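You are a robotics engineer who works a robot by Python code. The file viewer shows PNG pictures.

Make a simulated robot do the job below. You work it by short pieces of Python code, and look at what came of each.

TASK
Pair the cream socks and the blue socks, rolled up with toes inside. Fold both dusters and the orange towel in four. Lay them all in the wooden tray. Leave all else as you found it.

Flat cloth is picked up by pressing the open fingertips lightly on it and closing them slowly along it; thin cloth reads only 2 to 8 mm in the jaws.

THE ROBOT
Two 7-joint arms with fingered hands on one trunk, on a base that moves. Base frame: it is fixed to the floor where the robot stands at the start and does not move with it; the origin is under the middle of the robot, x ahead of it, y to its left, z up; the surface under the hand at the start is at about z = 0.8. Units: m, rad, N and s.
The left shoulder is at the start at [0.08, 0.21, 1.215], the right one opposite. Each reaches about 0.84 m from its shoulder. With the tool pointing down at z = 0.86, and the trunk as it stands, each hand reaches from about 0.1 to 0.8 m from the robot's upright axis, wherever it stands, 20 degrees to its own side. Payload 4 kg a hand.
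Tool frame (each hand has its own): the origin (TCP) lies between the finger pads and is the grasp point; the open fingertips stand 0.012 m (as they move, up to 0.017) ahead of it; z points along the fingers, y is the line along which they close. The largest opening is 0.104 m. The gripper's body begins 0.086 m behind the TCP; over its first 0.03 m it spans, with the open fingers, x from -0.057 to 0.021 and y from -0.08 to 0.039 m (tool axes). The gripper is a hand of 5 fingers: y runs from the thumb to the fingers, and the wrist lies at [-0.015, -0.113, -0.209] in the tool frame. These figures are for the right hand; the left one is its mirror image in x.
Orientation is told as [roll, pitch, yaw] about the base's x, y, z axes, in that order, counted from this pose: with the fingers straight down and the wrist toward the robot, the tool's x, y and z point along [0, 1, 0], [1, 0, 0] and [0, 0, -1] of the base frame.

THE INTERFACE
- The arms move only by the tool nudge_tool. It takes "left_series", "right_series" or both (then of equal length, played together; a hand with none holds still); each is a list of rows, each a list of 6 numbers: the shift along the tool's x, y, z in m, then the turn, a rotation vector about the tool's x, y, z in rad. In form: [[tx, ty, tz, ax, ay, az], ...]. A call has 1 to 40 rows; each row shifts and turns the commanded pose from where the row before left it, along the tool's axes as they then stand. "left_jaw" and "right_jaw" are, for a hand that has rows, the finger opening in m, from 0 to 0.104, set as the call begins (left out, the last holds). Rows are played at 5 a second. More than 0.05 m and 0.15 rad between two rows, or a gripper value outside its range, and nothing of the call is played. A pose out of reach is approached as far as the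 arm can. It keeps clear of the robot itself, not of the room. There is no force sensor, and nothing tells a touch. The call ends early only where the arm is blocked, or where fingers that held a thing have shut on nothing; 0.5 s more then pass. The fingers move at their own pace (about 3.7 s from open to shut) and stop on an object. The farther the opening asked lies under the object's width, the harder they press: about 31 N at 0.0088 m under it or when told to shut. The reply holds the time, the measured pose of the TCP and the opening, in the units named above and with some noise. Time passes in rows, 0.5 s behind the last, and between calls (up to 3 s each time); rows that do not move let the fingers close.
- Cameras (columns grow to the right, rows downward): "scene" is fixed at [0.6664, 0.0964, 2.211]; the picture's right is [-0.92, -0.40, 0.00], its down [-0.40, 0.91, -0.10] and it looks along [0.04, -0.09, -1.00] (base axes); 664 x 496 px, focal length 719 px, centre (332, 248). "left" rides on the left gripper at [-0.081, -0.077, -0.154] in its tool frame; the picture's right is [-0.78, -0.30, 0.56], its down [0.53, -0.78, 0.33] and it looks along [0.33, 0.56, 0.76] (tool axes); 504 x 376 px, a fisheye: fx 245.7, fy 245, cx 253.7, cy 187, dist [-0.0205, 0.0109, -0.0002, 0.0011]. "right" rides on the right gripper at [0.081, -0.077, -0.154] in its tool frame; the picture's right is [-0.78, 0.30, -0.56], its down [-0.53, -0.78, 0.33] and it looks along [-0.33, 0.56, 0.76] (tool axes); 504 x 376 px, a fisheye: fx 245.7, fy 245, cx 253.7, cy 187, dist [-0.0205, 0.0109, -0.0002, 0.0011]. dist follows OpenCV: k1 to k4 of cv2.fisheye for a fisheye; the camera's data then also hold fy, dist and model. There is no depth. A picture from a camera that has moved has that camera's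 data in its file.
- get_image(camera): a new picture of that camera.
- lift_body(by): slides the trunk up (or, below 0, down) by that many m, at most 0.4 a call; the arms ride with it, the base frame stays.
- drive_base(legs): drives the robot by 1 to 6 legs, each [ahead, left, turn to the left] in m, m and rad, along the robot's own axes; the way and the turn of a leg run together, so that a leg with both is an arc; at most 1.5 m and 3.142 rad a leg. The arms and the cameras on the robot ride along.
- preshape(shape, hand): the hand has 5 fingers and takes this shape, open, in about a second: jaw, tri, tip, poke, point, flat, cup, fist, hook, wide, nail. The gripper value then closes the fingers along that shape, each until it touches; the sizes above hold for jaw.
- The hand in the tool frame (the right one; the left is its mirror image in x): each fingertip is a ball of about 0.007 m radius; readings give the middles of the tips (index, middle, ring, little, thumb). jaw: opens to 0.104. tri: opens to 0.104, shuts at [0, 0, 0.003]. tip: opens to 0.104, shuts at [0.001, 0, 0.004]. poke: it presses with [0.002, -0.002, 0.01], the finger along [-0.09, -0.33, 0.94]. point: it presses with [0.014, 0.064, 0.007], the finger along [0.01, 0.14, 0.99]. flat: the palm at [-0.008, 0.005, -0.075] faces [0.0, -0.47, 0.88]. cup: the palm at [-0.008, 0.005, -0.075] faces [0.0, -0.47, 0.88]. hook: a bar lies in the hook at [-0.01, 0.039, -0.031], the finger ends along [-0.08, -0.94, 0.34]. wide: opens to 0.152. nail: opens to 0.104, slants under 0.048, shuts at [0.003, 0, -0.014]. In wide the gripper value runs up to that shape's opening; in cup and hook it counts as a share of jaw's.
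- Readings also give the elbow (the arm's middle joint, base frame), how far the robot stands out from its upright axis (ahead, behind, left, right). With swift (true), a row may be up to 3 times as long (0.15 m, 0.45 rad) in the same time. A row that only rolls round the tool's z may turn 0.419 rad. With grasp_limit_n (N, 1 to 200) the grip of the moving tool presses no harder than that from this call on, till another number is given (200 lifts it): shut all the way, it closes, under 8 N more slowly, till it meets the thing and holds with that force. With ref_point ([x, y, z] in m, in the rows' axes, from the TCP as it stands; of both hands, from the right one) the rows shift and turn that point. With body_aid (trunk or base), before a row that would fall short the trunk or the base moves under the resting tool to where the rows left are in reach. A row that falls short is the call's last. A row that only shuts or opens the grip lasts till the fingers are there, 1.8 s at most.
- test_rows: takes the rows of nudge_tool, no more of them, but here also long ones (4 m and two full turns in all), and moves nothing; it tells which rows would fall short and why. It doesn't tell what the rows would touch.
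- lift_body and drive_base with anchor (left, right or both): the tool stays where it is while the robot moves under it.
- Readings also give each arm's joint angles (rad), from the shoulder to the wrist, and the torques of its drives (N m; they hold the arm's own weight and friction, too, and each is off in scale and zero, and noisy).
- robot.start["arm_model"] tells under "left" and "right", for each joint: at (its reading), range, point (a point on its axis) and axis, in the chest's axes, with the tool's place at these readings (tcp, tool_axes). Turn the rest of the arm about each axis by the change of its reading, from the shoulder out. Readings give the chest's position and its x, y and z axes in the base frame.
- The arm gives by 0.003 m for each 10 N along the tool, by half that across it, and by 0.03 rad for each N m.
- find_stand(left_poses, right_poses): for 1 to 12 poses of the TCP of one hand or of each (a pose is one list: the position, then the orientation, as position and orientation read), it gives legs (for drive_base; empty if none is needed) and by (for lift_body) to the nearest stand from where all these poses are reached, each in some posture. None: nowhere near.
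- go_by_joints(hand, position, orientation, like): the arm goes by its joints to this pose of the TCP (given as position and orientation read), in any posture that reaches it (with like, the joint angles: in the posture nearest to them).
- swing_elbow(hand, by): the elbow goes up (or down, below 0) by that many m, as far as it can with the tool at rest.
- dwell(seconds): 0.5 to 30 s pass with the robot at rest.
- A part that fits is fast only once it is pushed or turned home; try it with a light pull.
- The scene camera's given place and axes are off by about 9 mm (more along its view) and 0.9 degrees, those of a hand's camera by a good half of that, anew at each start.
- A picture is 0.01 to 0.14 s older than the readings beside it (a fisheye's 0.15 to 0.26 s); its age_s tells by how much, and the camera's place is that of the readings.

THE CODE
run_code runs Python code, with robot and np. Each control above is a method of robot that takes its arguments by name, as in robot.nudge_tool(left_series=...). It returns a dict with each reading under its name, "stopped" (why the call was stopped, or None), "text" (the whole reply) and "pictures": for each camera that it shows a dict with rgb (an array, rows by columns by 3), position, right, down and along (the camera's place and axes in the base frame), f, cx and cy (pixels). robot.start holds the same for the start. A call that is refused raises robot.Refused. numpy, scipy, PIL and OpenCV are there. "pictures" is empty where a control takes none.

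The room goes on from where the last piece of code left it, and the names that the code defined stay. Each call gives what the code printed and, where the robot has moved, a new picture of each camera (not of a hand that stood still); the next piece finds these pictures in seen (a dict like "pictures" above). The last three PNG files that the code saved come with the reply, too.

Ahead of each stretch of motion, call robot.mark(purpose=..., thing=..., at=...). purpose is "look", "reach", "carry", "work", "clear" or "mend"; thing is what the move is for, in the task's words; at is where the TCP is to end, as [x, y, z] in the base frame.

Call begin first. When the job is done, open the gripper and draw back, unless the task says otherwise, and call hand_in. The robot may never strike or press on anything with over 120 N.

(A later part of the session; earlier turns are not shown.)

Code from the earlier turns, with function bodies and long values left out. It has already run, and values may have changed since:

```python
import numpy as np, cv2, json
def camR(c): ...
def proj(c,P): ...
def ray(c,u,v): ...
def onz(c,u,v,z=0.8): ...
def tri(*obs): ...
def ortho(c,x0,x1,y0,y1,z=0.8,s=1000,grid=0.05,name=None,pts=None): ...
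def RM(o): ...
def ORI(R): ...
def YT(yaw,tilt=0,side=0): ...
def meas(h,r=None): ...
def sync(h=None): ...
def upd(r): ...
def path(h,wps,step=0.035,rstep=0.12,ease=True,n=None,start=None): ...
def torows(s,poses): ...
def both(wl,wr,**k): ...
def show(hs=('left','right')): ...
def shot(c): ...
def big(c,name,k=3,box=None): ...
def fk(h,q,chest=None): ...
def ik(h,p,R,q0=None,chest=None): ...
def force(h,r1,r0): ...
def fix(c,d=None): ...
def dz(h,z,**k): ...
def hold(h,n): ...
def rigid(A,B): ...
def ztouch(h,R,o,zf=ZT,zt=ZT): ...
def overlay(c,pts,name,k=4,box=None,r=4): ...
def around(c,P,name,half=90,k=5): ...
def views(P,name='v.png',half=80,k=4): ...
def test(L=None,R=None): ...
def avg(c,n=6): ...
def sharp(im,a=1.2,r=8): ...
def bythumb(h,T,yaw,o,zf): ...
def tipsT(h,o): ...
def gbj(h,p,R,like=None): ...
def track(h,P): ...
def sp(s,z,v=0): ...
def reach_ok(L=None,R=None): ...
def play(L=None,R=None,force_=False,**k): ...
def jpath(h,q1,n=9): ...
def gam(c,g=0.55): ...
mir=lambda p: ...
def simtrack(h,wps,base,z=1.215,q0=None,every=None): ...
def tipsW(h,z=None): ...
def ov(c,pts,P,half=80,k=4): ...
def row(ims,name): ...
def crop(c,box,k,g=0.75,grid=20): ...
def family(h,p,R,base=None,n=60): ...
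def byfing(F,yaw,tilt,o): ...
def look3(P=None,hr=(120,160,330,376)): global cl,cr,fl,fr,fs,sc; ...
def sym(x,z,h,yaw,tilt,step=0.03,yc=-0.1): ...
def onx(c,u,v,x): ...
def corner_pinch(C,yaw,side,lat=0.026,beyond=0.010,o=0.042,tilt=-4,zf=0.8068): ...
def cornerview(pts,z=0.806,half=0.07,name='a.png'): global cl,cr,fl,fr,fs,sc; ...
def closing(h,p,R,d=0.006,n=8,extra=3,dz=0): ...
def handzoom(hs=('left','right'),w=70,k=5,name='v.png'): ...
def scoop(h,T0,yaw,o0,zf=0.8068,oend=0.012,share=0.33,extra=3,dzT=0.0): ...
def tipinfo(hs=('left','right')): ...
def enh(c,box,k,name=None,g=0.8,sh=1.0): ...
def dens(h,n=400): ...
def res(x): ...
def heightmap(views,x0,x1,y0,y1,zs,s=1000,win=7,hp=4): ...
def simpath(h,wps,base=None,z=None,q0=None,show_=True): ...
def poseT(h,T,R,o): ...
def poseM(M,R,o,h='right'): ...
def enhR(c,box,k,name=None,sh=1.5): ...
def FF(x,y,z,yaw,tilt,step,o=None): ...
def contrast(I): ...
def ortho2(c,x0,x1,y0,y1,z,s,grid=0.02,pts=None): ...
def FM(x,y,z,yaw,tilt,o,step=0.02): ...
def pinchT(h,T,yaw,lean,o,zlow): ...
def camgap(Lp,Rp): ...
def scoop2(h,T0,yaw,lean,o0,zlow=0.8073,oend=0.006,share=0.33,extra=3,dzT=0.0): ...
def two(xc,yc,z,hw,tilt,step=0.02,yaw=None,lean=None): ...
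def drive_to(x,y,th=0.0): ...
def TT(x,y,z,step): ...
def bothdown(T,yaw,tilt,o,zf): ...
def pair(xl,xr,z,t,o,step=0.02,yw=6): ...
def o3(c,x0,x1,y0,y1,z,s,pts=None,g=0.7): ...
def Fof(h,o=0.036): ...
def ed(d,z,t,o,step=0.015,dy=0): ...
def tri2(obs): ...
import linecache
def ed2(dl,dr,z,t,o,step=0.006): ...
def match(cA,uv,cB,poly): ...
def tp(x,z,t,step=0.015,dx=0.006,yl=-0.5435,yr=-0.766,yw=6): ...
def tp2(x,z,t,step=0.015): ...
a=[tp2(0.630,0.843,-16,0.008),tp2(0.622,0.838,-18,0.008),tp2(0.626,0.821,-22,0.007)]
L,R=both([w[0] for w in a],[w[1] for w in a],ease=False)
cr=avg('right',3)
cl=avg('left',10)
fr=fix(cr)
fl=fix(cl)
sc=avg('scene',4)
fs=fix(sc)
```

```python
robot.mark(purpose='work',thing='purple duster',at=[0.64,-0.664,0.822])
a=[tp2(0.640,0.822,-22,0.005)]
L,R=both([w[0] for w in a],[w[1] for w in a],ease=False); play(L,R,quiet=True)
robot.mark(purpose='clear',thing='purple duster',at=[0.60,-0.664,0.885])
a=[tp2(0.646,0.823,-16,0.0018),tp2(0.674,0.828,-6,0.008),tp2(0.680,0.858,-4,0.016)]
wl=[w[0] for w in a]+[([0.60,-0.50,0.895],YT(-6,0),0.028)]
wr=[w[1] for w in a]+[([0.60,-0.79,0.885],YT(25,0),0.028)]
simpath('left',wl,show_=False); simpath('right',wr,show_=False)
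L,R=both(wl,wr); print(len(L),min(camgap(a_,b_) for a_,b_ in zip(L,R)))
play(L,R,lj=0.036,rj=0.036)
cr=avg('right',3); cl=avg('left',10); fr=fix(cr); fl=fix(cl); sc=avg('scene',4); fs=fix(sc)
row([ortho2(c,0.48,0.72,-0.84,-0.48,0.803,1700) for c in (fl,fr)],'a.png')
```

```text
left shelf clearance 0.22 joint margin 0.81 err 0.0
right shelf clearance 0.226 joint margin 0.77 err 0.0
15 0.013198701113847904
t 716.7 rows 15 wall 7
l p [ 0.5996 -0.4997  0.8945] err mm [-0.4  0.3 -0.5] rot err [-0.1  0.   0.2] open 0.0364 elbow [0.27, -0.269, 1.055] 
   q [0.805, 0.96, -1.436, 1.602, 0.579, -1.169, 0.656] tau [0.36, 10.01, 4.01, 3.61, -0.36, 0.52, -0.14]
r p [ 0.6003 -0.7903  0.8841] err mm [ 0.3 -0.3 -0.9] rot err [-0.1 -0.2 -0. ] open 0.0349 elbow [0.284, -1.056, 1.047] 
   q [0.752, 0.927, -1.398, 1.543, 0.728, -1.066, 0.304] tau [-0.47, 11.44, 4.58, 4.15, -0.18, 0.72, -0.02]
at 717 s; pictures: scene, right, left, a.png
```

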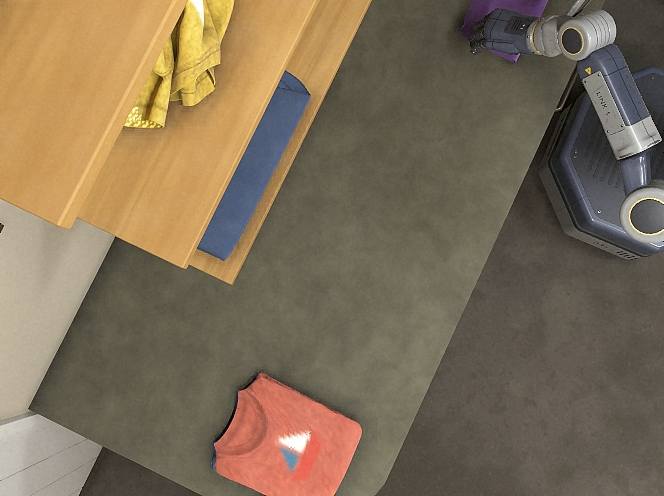

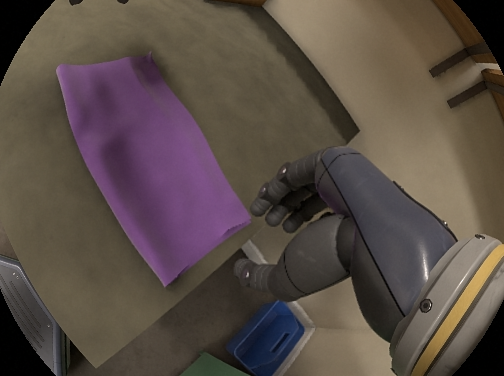

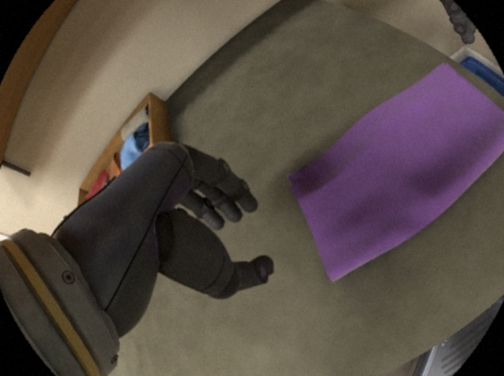

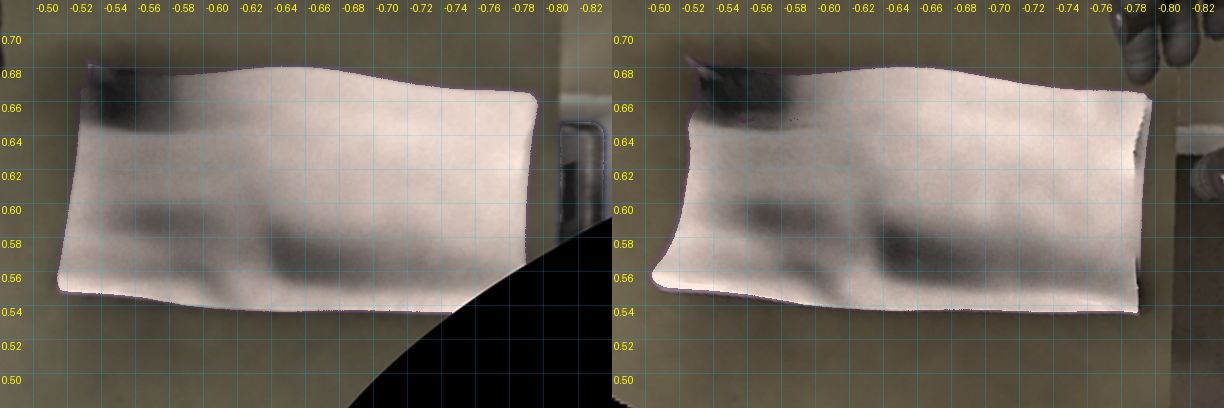

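```python
cr=avg('right',8); fr=fix(cr)
row([enh(cr,(45,35,185,135),5,sh=0.8,g=0.8),enh(cl,(275,160,365,290),4,sh=0.8,g=0.8)],'a.png')
enh(cr,(140,190,270,300),6,sh=0.8,g=0.8).save('b.png')
```

```text
at 717 s; pictures: a.png, b.png
```

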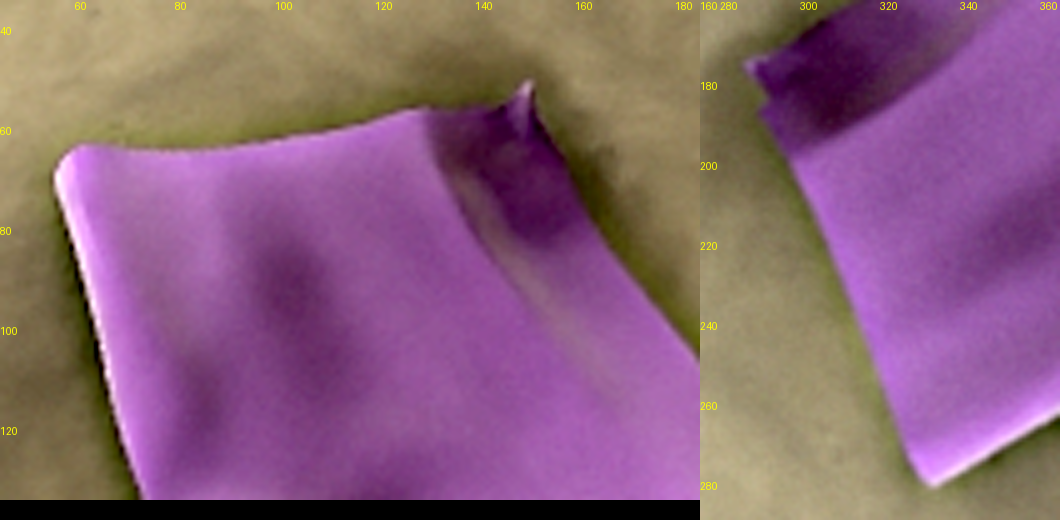

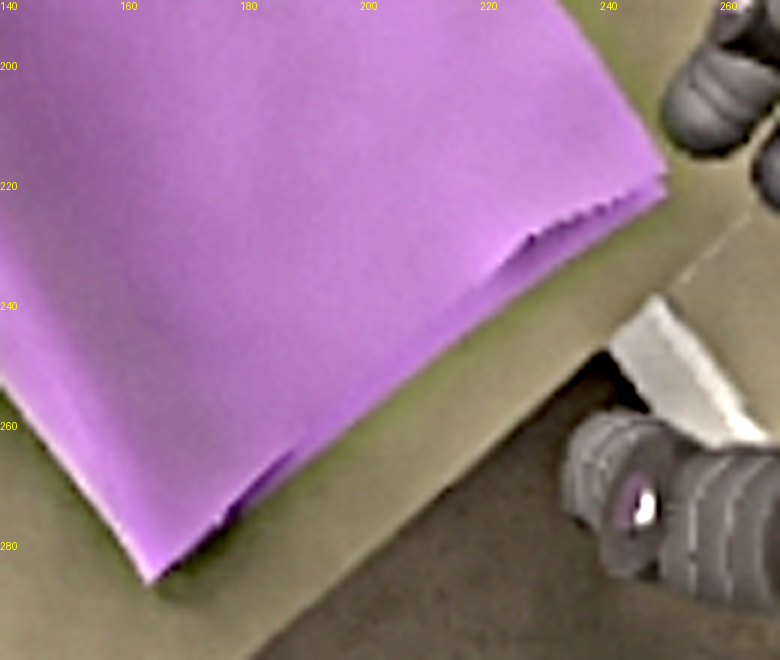

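```python
print('ridge',tri2([(fr,128.5,55.5),(fl,296,197)]))
print('tip',tri2([(fr,149,49.5),(fl,284,174.5)]))
print('notch',tri2([(fr,143,54.5),(fl,288,186)]))
print('loop',tri2([(fr,56,67),(fl,330.5,279.5)]))
sc=avg('scene',8); fs=fix(sc); crop(sc,(450,0,550,70),9).save('a.png')
```

```text
ridge (array([ 0.6469, -0.529 ,  0.8109]), [array([ 0.9, -0.4]), array([0.6, 1. ])])
tip (array([ 0.6756, -0.5327,  0.8182]), [array([ 1.1, -0.6]), array([0.8, 1.2])])
notch (array([ 0.6717, -0.5264,  0.803 ]), [array([-0.1,  0. ]), array([-0.1, -0.1])])
loop (array([ 0.5484, -0.5171,  0.8155]), [array([ 0.6, -0.2]), array([0.3, 0.7])])
at 717 s; pictures: a.png
```

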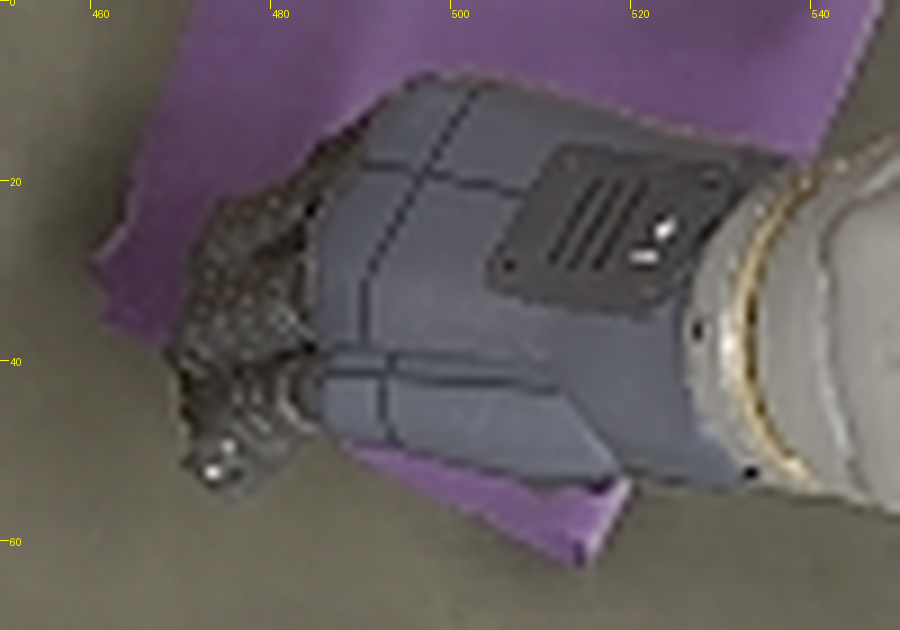

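```python
robot.mark(purpose='reach',thing='purple duster',at=[0.597,-0.783,0.814])
drive_to(0.14,-0.72)
xs=0.599
wr=[([0.62,-0.80,0.865],YT(68,0),0.025),FM(xs,-0.758,0.828,86,-3,0.036,0.015)]
wl=[([0.63,-0.44,0.90],YT(-12,0),0.025)]
simpath('right',wr,show_=False); simpath('left',wl,show_=False)
L,R=both(wl,wr); print(len(L),min(camgap(a_,b_) for a_,b_ in zip(L,R)))
play(L,R)
cr=avg('right',4); cl=avg('left',10); fr=fix(cr); fl=fix(cl); sc=avg('scene',4); fs=fix(sc)
row([ortho2(c,0.48,0.72,-0.84,-0.48,0.803,1700,pts=tipsW('right',0.803)) for c in (fl,fr)],'a.png')
```

```text
None [0.1424, -0.7178, 0.013] [ 0.7012 -0.5481  0.8951] [ 0.7024 -0.8386  0.8847]
right shelf clearance 0.221 joint margin 0.89 err 0.0
left shelf clearance 0.225 joint margin 0.52 err 0.0
12 0.13767342733002214
t 721.9 rows 12 wall 3
l p [ 0.6314 -0.4403  0.9   ] err mm [ 1.4 -0.3  0. ] rot err [ 0.1 -0.   0.2] open 0.0364 elbow [0.258, -0.267, 1.056] 
   q [1.314, 0.958, -1.555, 1.801, 0.822, -1.084, 0.244] tau [0.31, 8.88, 4.39, 3.12, -0.12, 0.72, -0.11]
r p [ 0.5973 -0.7826  0.8334] err mm [0.  0.1 0.1] rot err [-0.1  0.1 -0.1] open 0.0349 elbow [0.396, -1.104, 1.055] 
   q [0.726, 0.953, -1.559, 1.456, 1.393, -1.094, -0.86] tau [-0.4, 10.14, 4.45, 3.99, 0.54, 0.5, -0.03]
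at 722 s; pictures: scene, right, left, a.png
```

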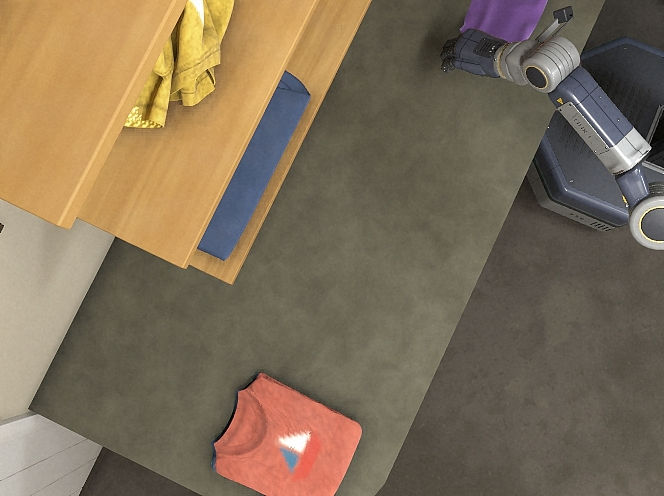

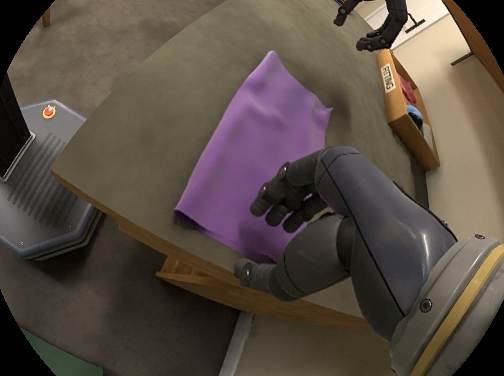

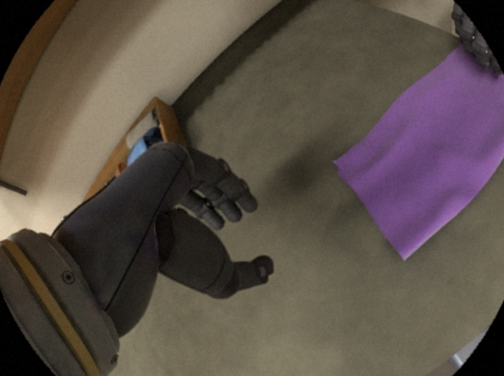

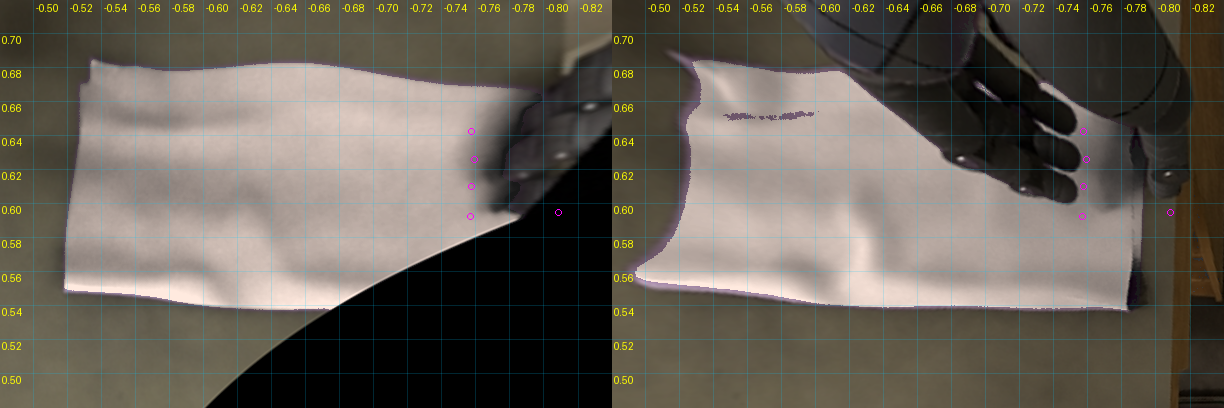

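```python
eY=-0.8115
robot.mark(purpose='work',thing='purple duster',at=[0.597,-0.824,0.797])
wr=[FM(xs,-0.757,0.8070,86,-3,0.036,0.007),FM(xs,-0.759,0.8068,86,-3,0.036,0.002),FM(xs,-0.774,0.8068,86,6,0.036,0.006),FM(xs,-0.787,0.8068,86,19,0.036,0.006),FM(xs,eY+0.010,0.8070,86,33,0.036,0.006)]
R=path('right',wr,rstep=0.07)
T=np.array([p+R_@np.array([0,-0.025,0.003]) for p,R_ in R]); print('thumb clearance',(np.hypot(np.maximum(eY-T[:,1],0),np.maximum(T[:,2]-0.8005,0))-0.007).min(),len(R))
play(None,R); tipinfo(['right'])
cr=avg('right',6); cl=avg('left',10); fr=fix(cr); fl=fix(cl)
enh(cr,(150,150,320,300),6,sh=0.5).save('b.png')
row([ortho2(c,0.48,0.72,-0.86,-0.52,0.803,1700,pts=tipsW('right',0.803)) for c in (fl,fr)],'a.png')
```

```text
thumb clearance 0.0010532258730127529 16
t 725.5 rows 16 wall 9
r p [ 0.5975 -0.8231  0.798 ] err mm [0.1 1.5 1.3] rot err [0.2 0.1 0.2] open 0.0346 elbow [0.309, -1.081, 0.985] 
   q [0.962, 0.628, -1.339, 1.038, 1.929, -1.299, -1.798] tau [-0.01, 9.23, 2.43, 3.85, 0.4, -0.2, -0.13]
right open 0.0346 tips [[0.0065, 0.0256, 0.0034], [-0.0112, 0.0262, 0.0045], [-0.027, 0.0255, 0.0002], [0.0003, -0.0256, 0.0037]] idx-thumb 0.0516 mid-thumb 0.0531 z [0.8092 0.8086 0.8117 0.8231 0.7809]
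at 726 s; pictures: scene, right, b.png, a.png
```

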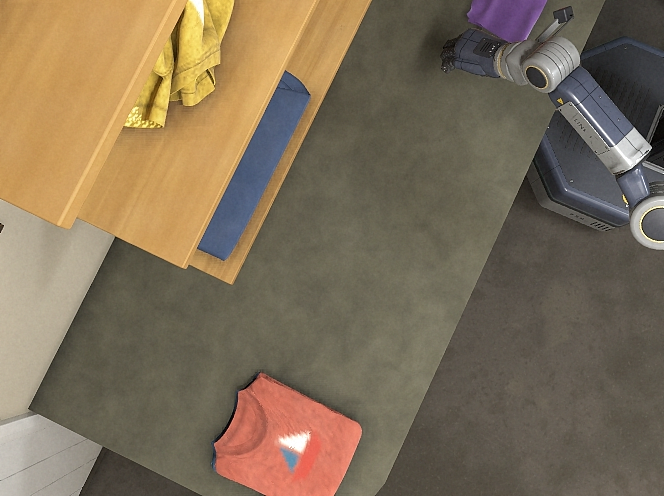

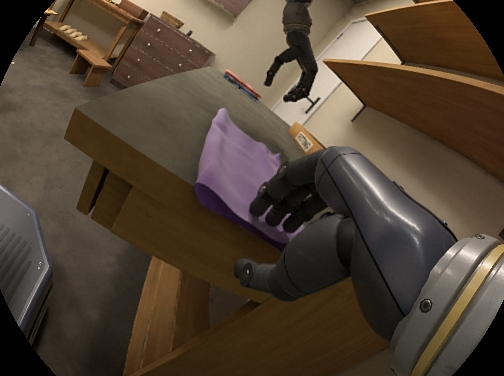

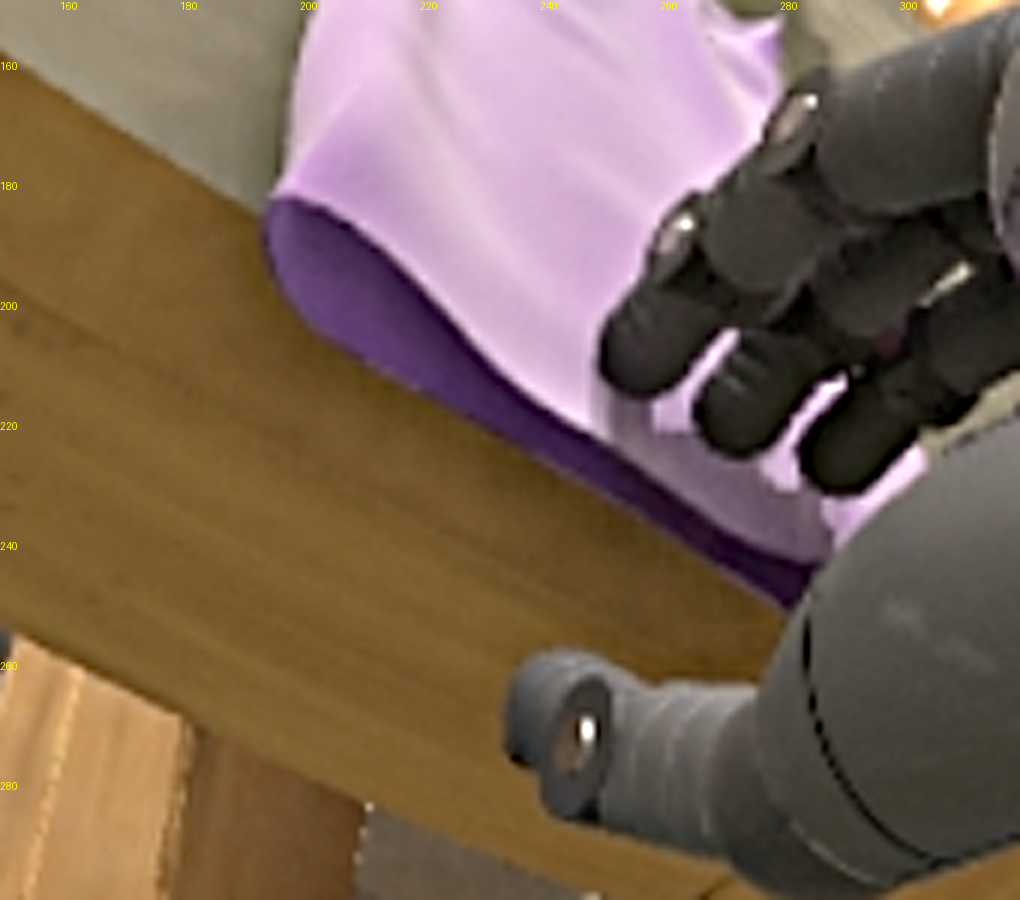

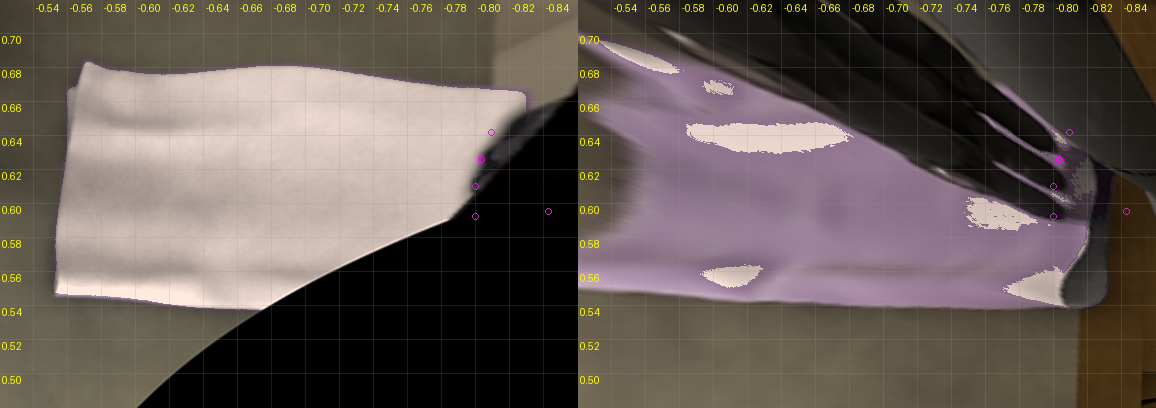

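```python
robot.mark(purpose='reach',thing='purple duster',at=[0.598,-0.821,0.81])
seq=[(0.0095,0.8074,36,0.0300),(0.0095,0.8077,38,0.0244),(0.0092,0.8080,39,0.0188),(0.007,0.8082,39,0.0132),(0.003,0.8086,39,0.0076),(-0.0015,0.8096,38,0.002),(-0.004,0.8106,37,0.0),(-0.004,0.811,37,0.0),(-0.004,0.811,37,0.0),(-0.004,0.811,37,0.0)]
play(None,[FM(xs,eY+d,z,86,t,o)[:2] for d,z,t,o in seq],rj=0.0,grasp_limit_n=10); tipinfo(['right'])
cr=avg('right',6); cl=avg('left',10); fr=fix(cr); fl=fix(cl)
enh(cr,(150,150,320,300),6,sh=0.5).save('b.png')
row([ortho2(c,0.48,0.72,-0.86,-0.52,0.803,1700,pts=tipsW('right',0.803)) for c in (fl,)],'a.png')
```

```text
t 727.7 rows 10 wall 6
r p [ 0.5981 -0.8233  0.81  ] err mm [-0.3  0.2  0. ] rot err [-0.1  0.1  0.1] open 0.0 elbow [0.308, -1.081, 0.984] 
   q [0.969, 0.628, -1.328, 1.028, 1.986, -1.332, -1.822] tau [-0.76, 8.87, 2.64, 4.96, 1.13, -0.4, -0.09]
right open 0.0 tips [[0.0079, 0.0053, 0.0047], [-0.0109, 0.018, 0.0022], [-0.0271, 0.0039, 0.0003], [-0.0032, -0.0022, 0.0031]] idx-thumb 0.0135 mid-thumb 0.0216 z [0.8094 0.819  0.8121 0.8234 0.8062]
at 728 s; pictures: scene, right, b.png, a.png
```

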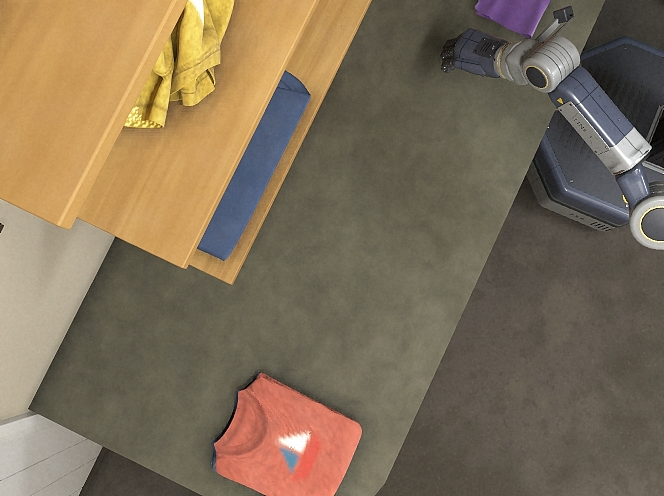

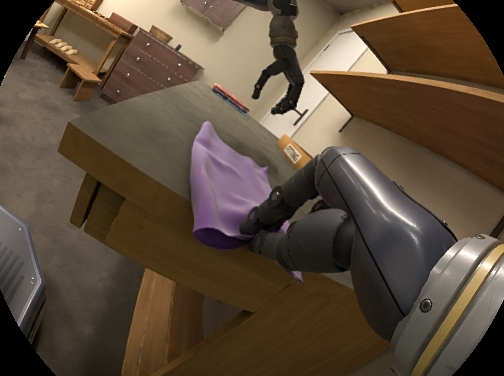

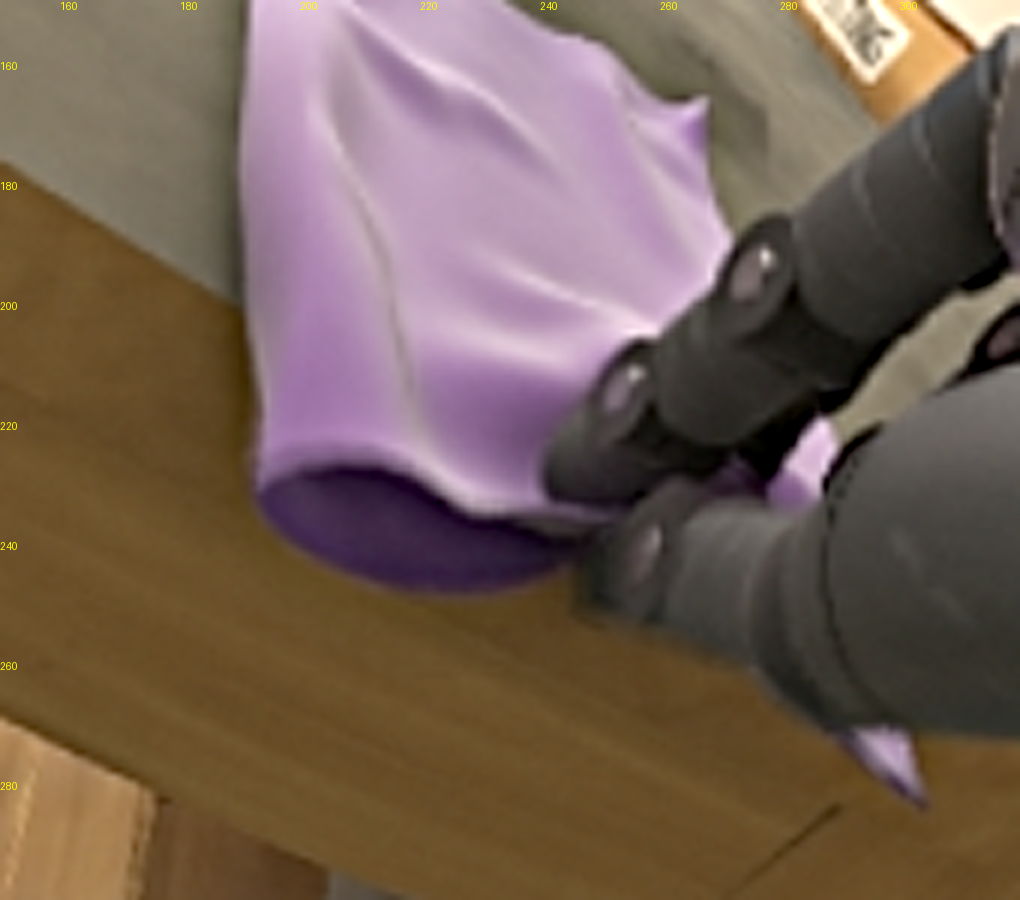

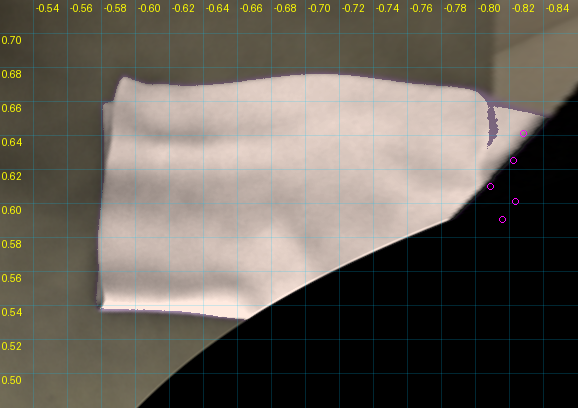

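```python
robot.mark(purpose='work',thing='purple duster',at=[0.598,-0.90,0.885])
play(None,path('right',[([0.598,-0.832,0.826],YT(86,36),0.007),([0.598,-0.858,0.855],YT(86,33),0.011)])); tipinfo(['right'])
cr=avg('right',6); cl=avg('left',10); fr=fix(cr); fl=fix(cl)
enh(cr,(150,150,340,320),6,sh=0.5).save('b.png')
row([ortho2(c,0.48,0.72,-0.88,-0.54,0.803,1700,pts=tipsW('right',0.803)) for c in (fl,)],'a.png')
```

```text
t 730.6 rows 9 wall 10
r p [ 0.598  -0.8573  0.8547] err mm [ 0.   0.7 -0.3] rot err [-0.2  0.2 -0. ] open 0.0 elbow [0.3, -1.108, 1.0] 
   q [1.08, 0.716, -1.358, 1.19, 1.948, -1.365, -1.656] tau [-0.03, 8.93, 3.19, 5.48, 1.16, -0.13, 0.0]
right open 0.0 tips [[0.0081, 0.0032, 0.0037], [-0.0109, 0.018, 0.0022], [-0.0271, 0.0039, 0.0003], [-0.0051, 0.0013, 0.0029]] idx-thumb 0.0134 mid-thumb 0.0177 z [0.8533 0.8626 0.8565 0.8681 0.853 ]
at 731 s; pictures: scene, right, b.png, a.png
```

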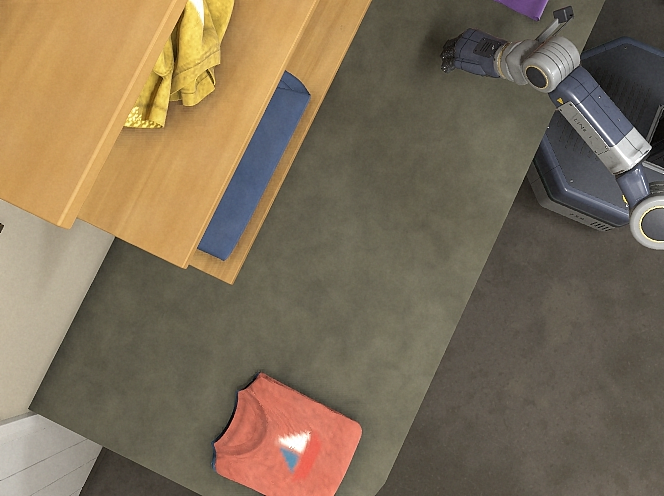

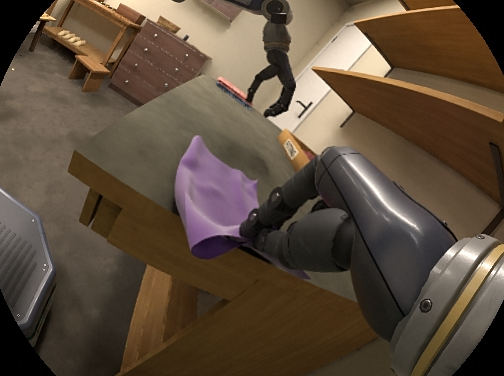

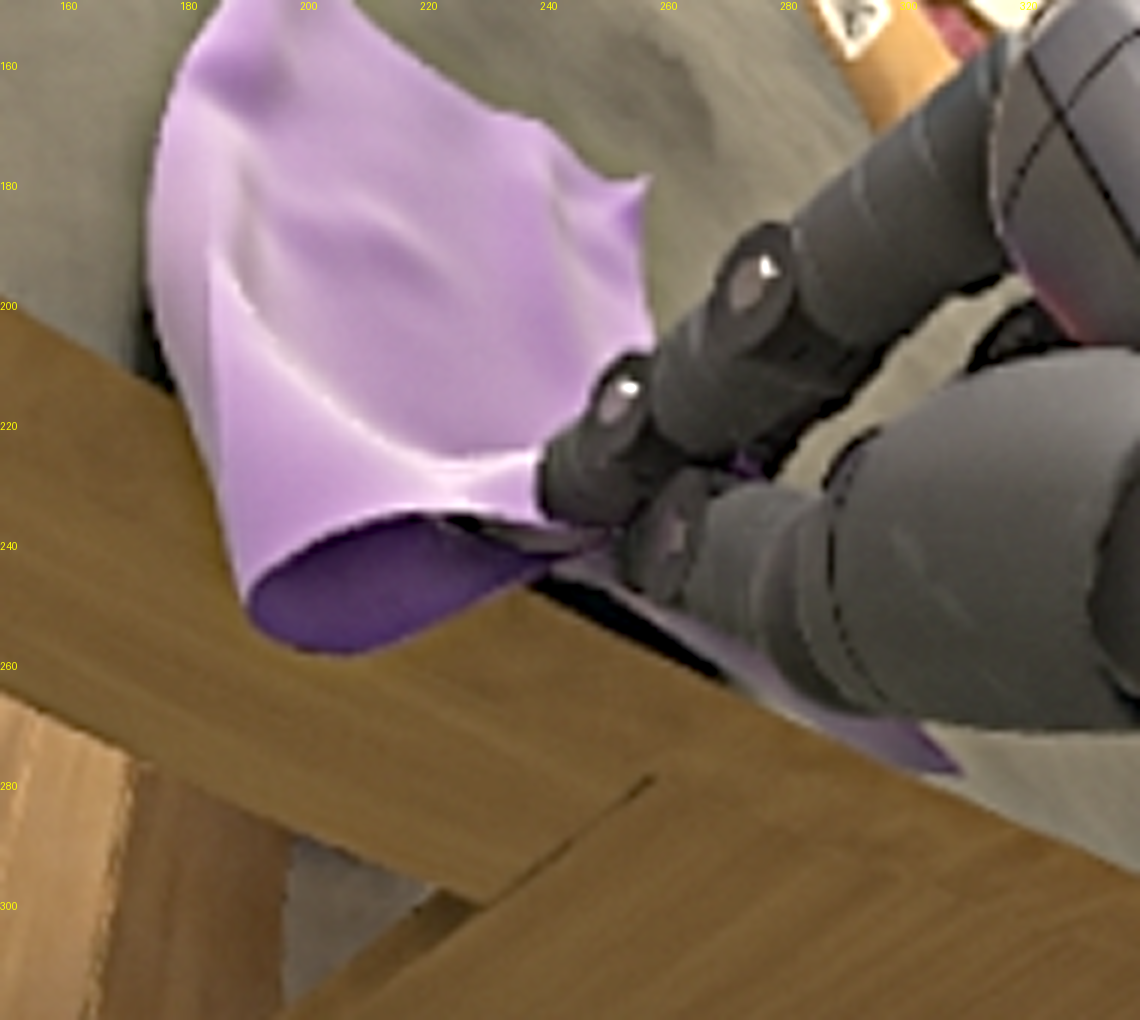

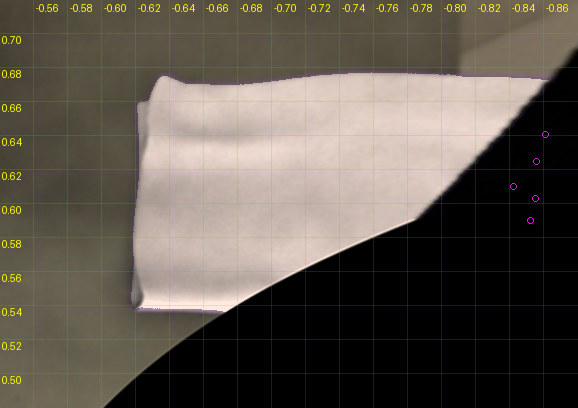

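```python
robot.mark(purpose='work',thing='purple duster',at=[0.598,-0.912,0.888])
play(None,path('right',[([0.598,-0.912,0.888],YT(86,28),0.012)])); tipinfo(['right'])
cr=avg('right',6); cl=avg('left',10); fr=fix(cr); fl=fix(cl)
enh(cr,(130,130,340,330),5,sh=0.5).save('b.png')
row([ortho2(c,0.48,0.72,-0.88,-0.60,0.803,2000,pts=tipsW('right',0.803)) for c in (fl,fr)],'a.png')
```

```text
t 732.5 rows 8 wall 6
r p [ 0.598  -0.9108  0.8871] err mm [ 0.   1.2 -0.9] rot err [ 0.1 -0.1 -0.1] open 0.0 elbow [0.297, -1.136, 1.023] 
   q [1.155, 0.829, -1.344, 1.244, 1.944, -1.447, -1.583] tau [-0.01, 10.2, 3.55, 4.41, 1.29, -0.14, -0.08]
right open 0.0 tips [[0.0081, 0.0032, 0.0037], [-0.0109, 0.018, 0.0022], [-0.0271, 0.0039, 0.0003], [-0.0051, 0.0013, 0.0029]] idx-thumb 0.0134 mid-thumb 0.0177 z [0.8853 0.8936 0.8887 0.9007 0.8852]
at 733 s; pictures: scene, right, b.png, a.png
```

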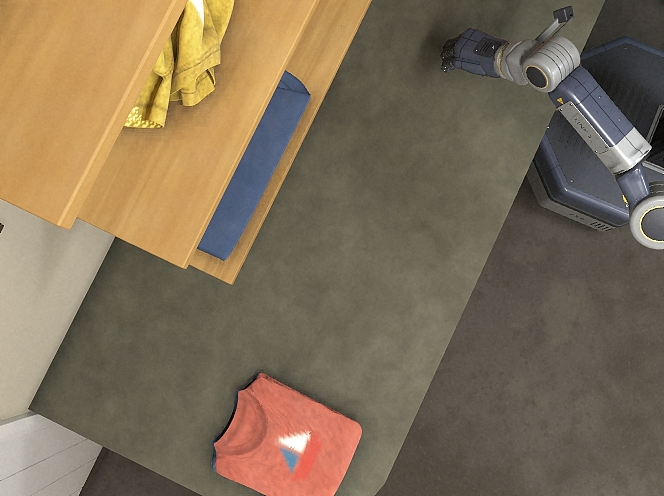

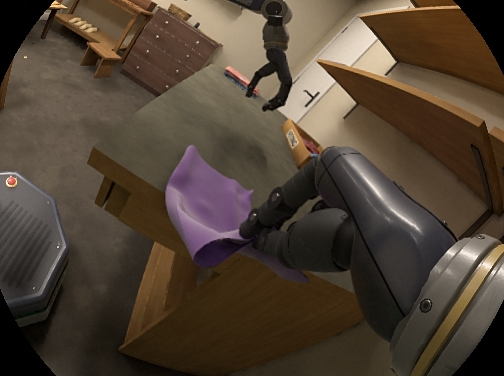

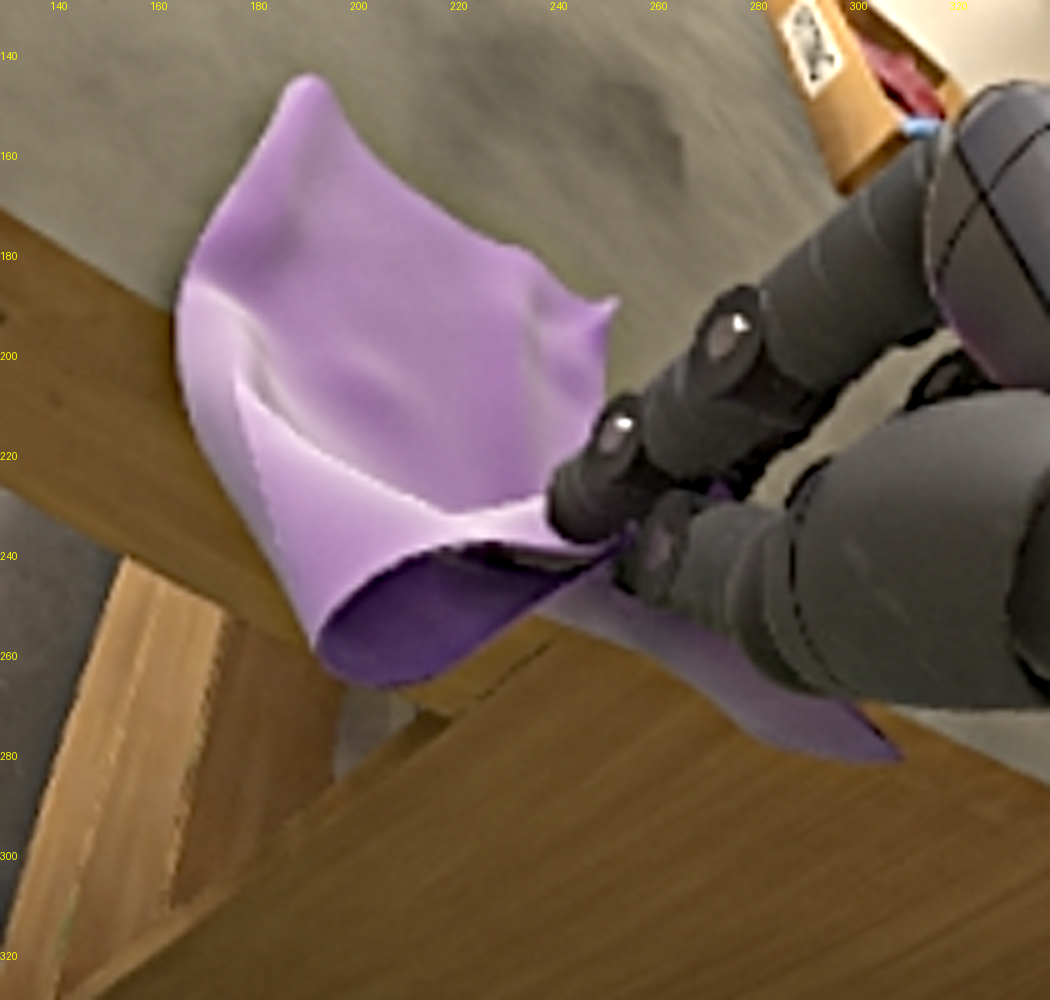

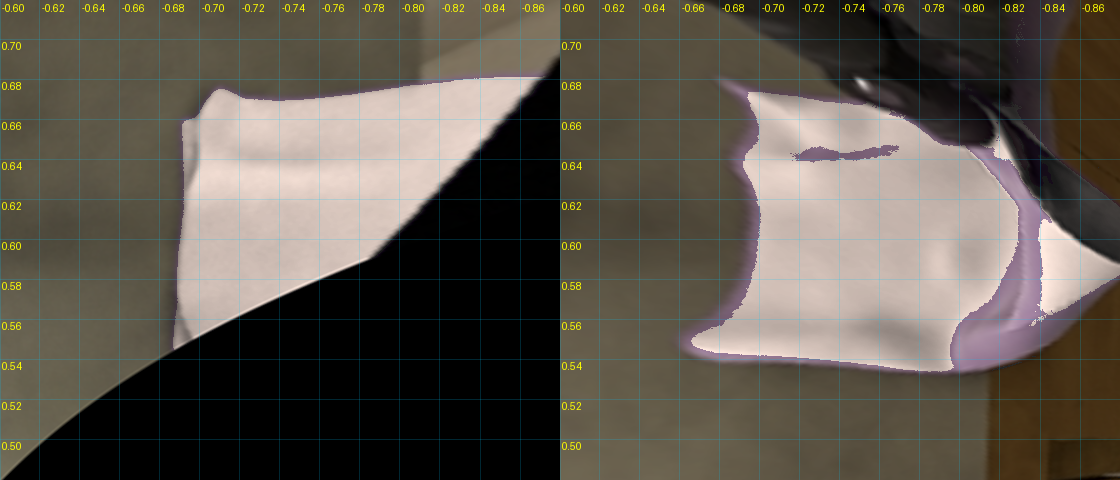

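```python
robot.mark(purpose='work',thing='purple duster',at=[0.60,-0.735,0.825])
wr=[([0.598,-0.9215,0.897],YT(86,26),0.006),([0.598,-0.875,0.912],YT(87,17),0.016),([0.599,-0.82,0.908],YT(88,5),0.018),([0.600,-0.775,0.882],YT(89,-8),0.016)]
simpath('right',wr,show_=False)
R=path('right',wr); print(np.array([p for p,_ in R])[:5].round(4))
play(None,R); tipinfo(['right'])
cr=avg('right',6); cl=avg('left',10); fr=fix(cr); fl=fix(cl)
row([enh(cr,(130,110,340,330),3,sh=0.5),enh(cl,(370,10,504,170),4,sh=0.5)],'b.png')
row([ortho2(c,0.48,0.72,-0.88,-0.62,0.803,2000,pts=tipsW('right',0.803)) for c in (fl,fr)],'a.png')
```

```text
right shelf clearance 0.209 joint margin 0.55 err 0.0
[[ 0.598  -0.9156  0.8893]
 [ 0.598  -0.92    0.8921]
 [ 0.598  -0.9215  0.8961]
 [ 0.598  -0.9167  0.9012]
 [ 0.598  -0.9012  0.9073]]
t 735.9 rows 14 wall 10
r p [ 0.6003 -0.7737  0.8814] err mm [ 0.3  1.3 -0.6] rot err [-0.   0.   0.3] open 0.0 elbow [0.433, -1.099, 1.095] 
   q [0.623, 1.11, -1.525, 1.494, 1.443, -1.19, -0.75] tau [0.39, 10.97, 4.8, 3.66, 0.53, 0.61, -0.08]
right open 0.0 tips [[0.0081, 0.0032, 0.0037], [-0.0109, 0.018, 0.0022], [-0.0271, 0.0039, 0.0003], [-0.0048, 0.0021, 0.0017]] idx-thumb 0.0131 mid-thumb 0.017 z [0.8773 0.8767 0.8806 0.8921 0.8794]
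at 736 s; pictures: scene, right, b.png, a.png
```

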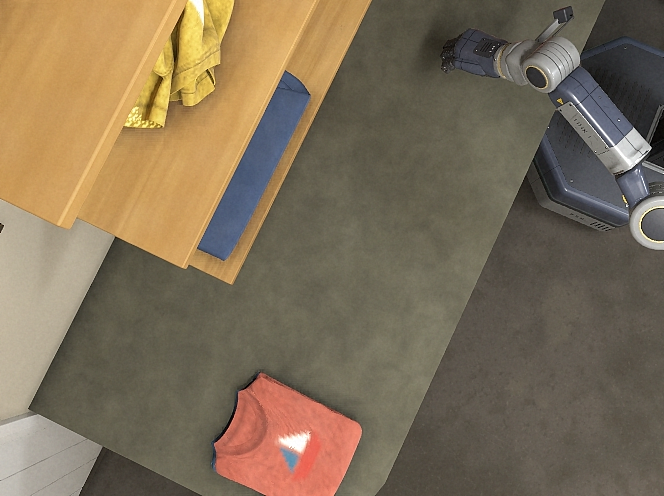

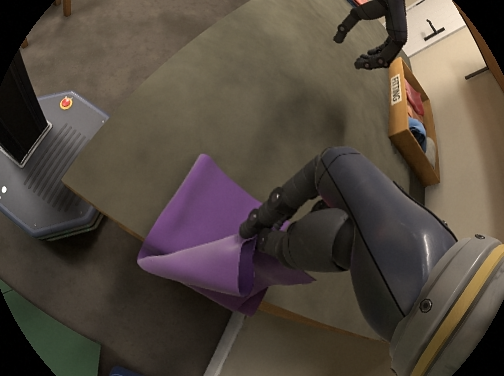

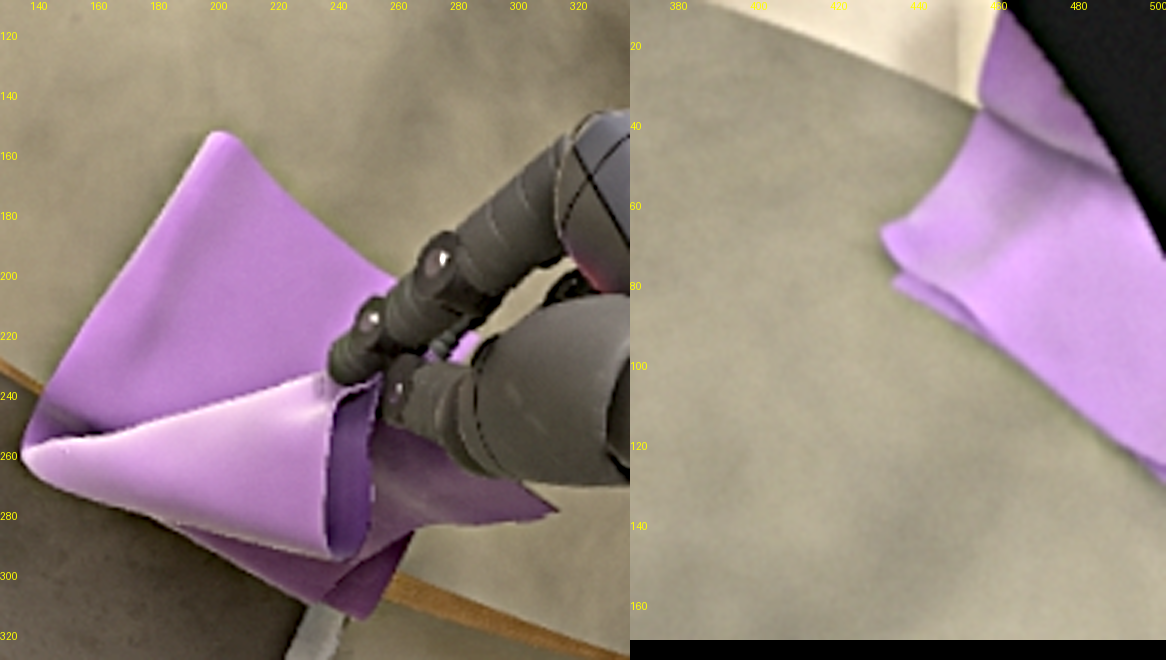

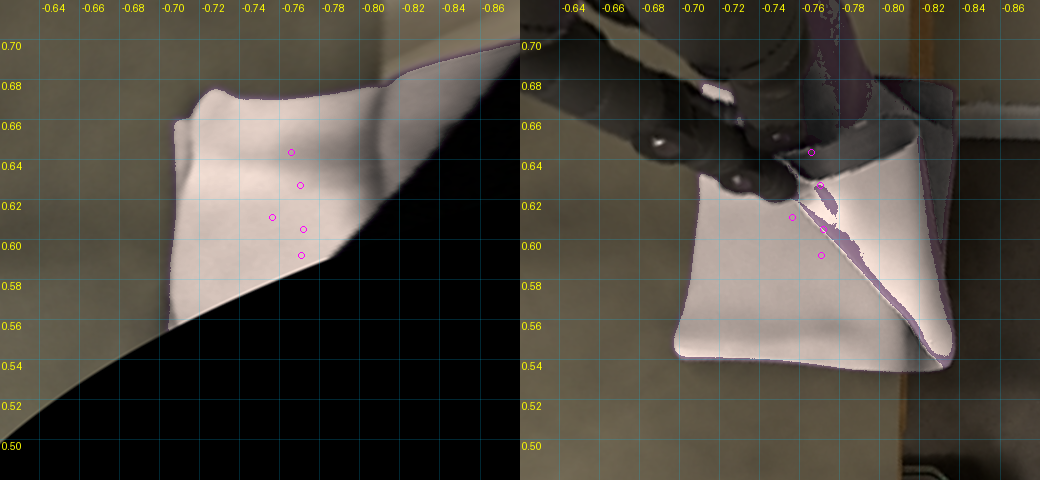

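```python
T=tipsW('right'); C=(T[0]+T[4])/2; print('clamp',C.round(4),'cam',np.round(fr['position'],3)); print(T.round(4))
def onsphere(c,u,v,C,r):
    d=ray(c,u,v); d=d/np.linalg.norm(d); p=np.array(c['position']); b=d@(C-p); disc=b*b-((C-p)@(C-p)-r*r)
    if disc<0: return ('miss',(p+b*d).round(3),np.linalg.norm(p+b*d-C).round(3))
    return [(p+(b+s*np.sqrt(disc))*d).round(3) for s in(-1,1)]
print('near corner',onsphere(fr,243,294,C,0.058)); print('far corner',onsphere(fr,313,278,C,0.063))
print('fold near',[onz(fr,136,260,z).round(3) for z in(0.80,0.81,0.82)]); print('fold far',[onz(fr,250,314,z).round(3) for z in(0.80,0.81,0.82)])
enh(cr,(200,190,330,325),7,sh=0.7,g=0.65).save('a.png')
```

```text
clamp [ 0.5987 -0.7714  0.8784] cam [ 0.517 -0.828  1.046]
[[ 0.5922 -0.771   0.8773]
 [ 0.6114 -0.7563  0.8767]
 [ 0.6274 -0.7702  0.8806]
 [ 0.6437 -0.7659  0.8921]
 [ 0.6051 -0.7719  0.8794]]
near corner [array([ 0.595, -0.821,  0.908]), array([ 0.624, -0.819,  0.856])]
far corner [array([ 0.627, -0.796,  0.929]), array([ 0.656, -0.788,  0.898])]
fold near [array([ 0.535, -0.833,  0.8  ]), array([ 0.534, -0.833,  0.81 ]), array([ 0.534, -0.832,  0.82 ])]
fold far [array([ 0.674, -0.835,  0.8  ]), array([ 0.668, -0.835,  0.81 ]), array([ 0.662, -0.835,  0.82 ])]
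at 736 s; pictures: a.png
```

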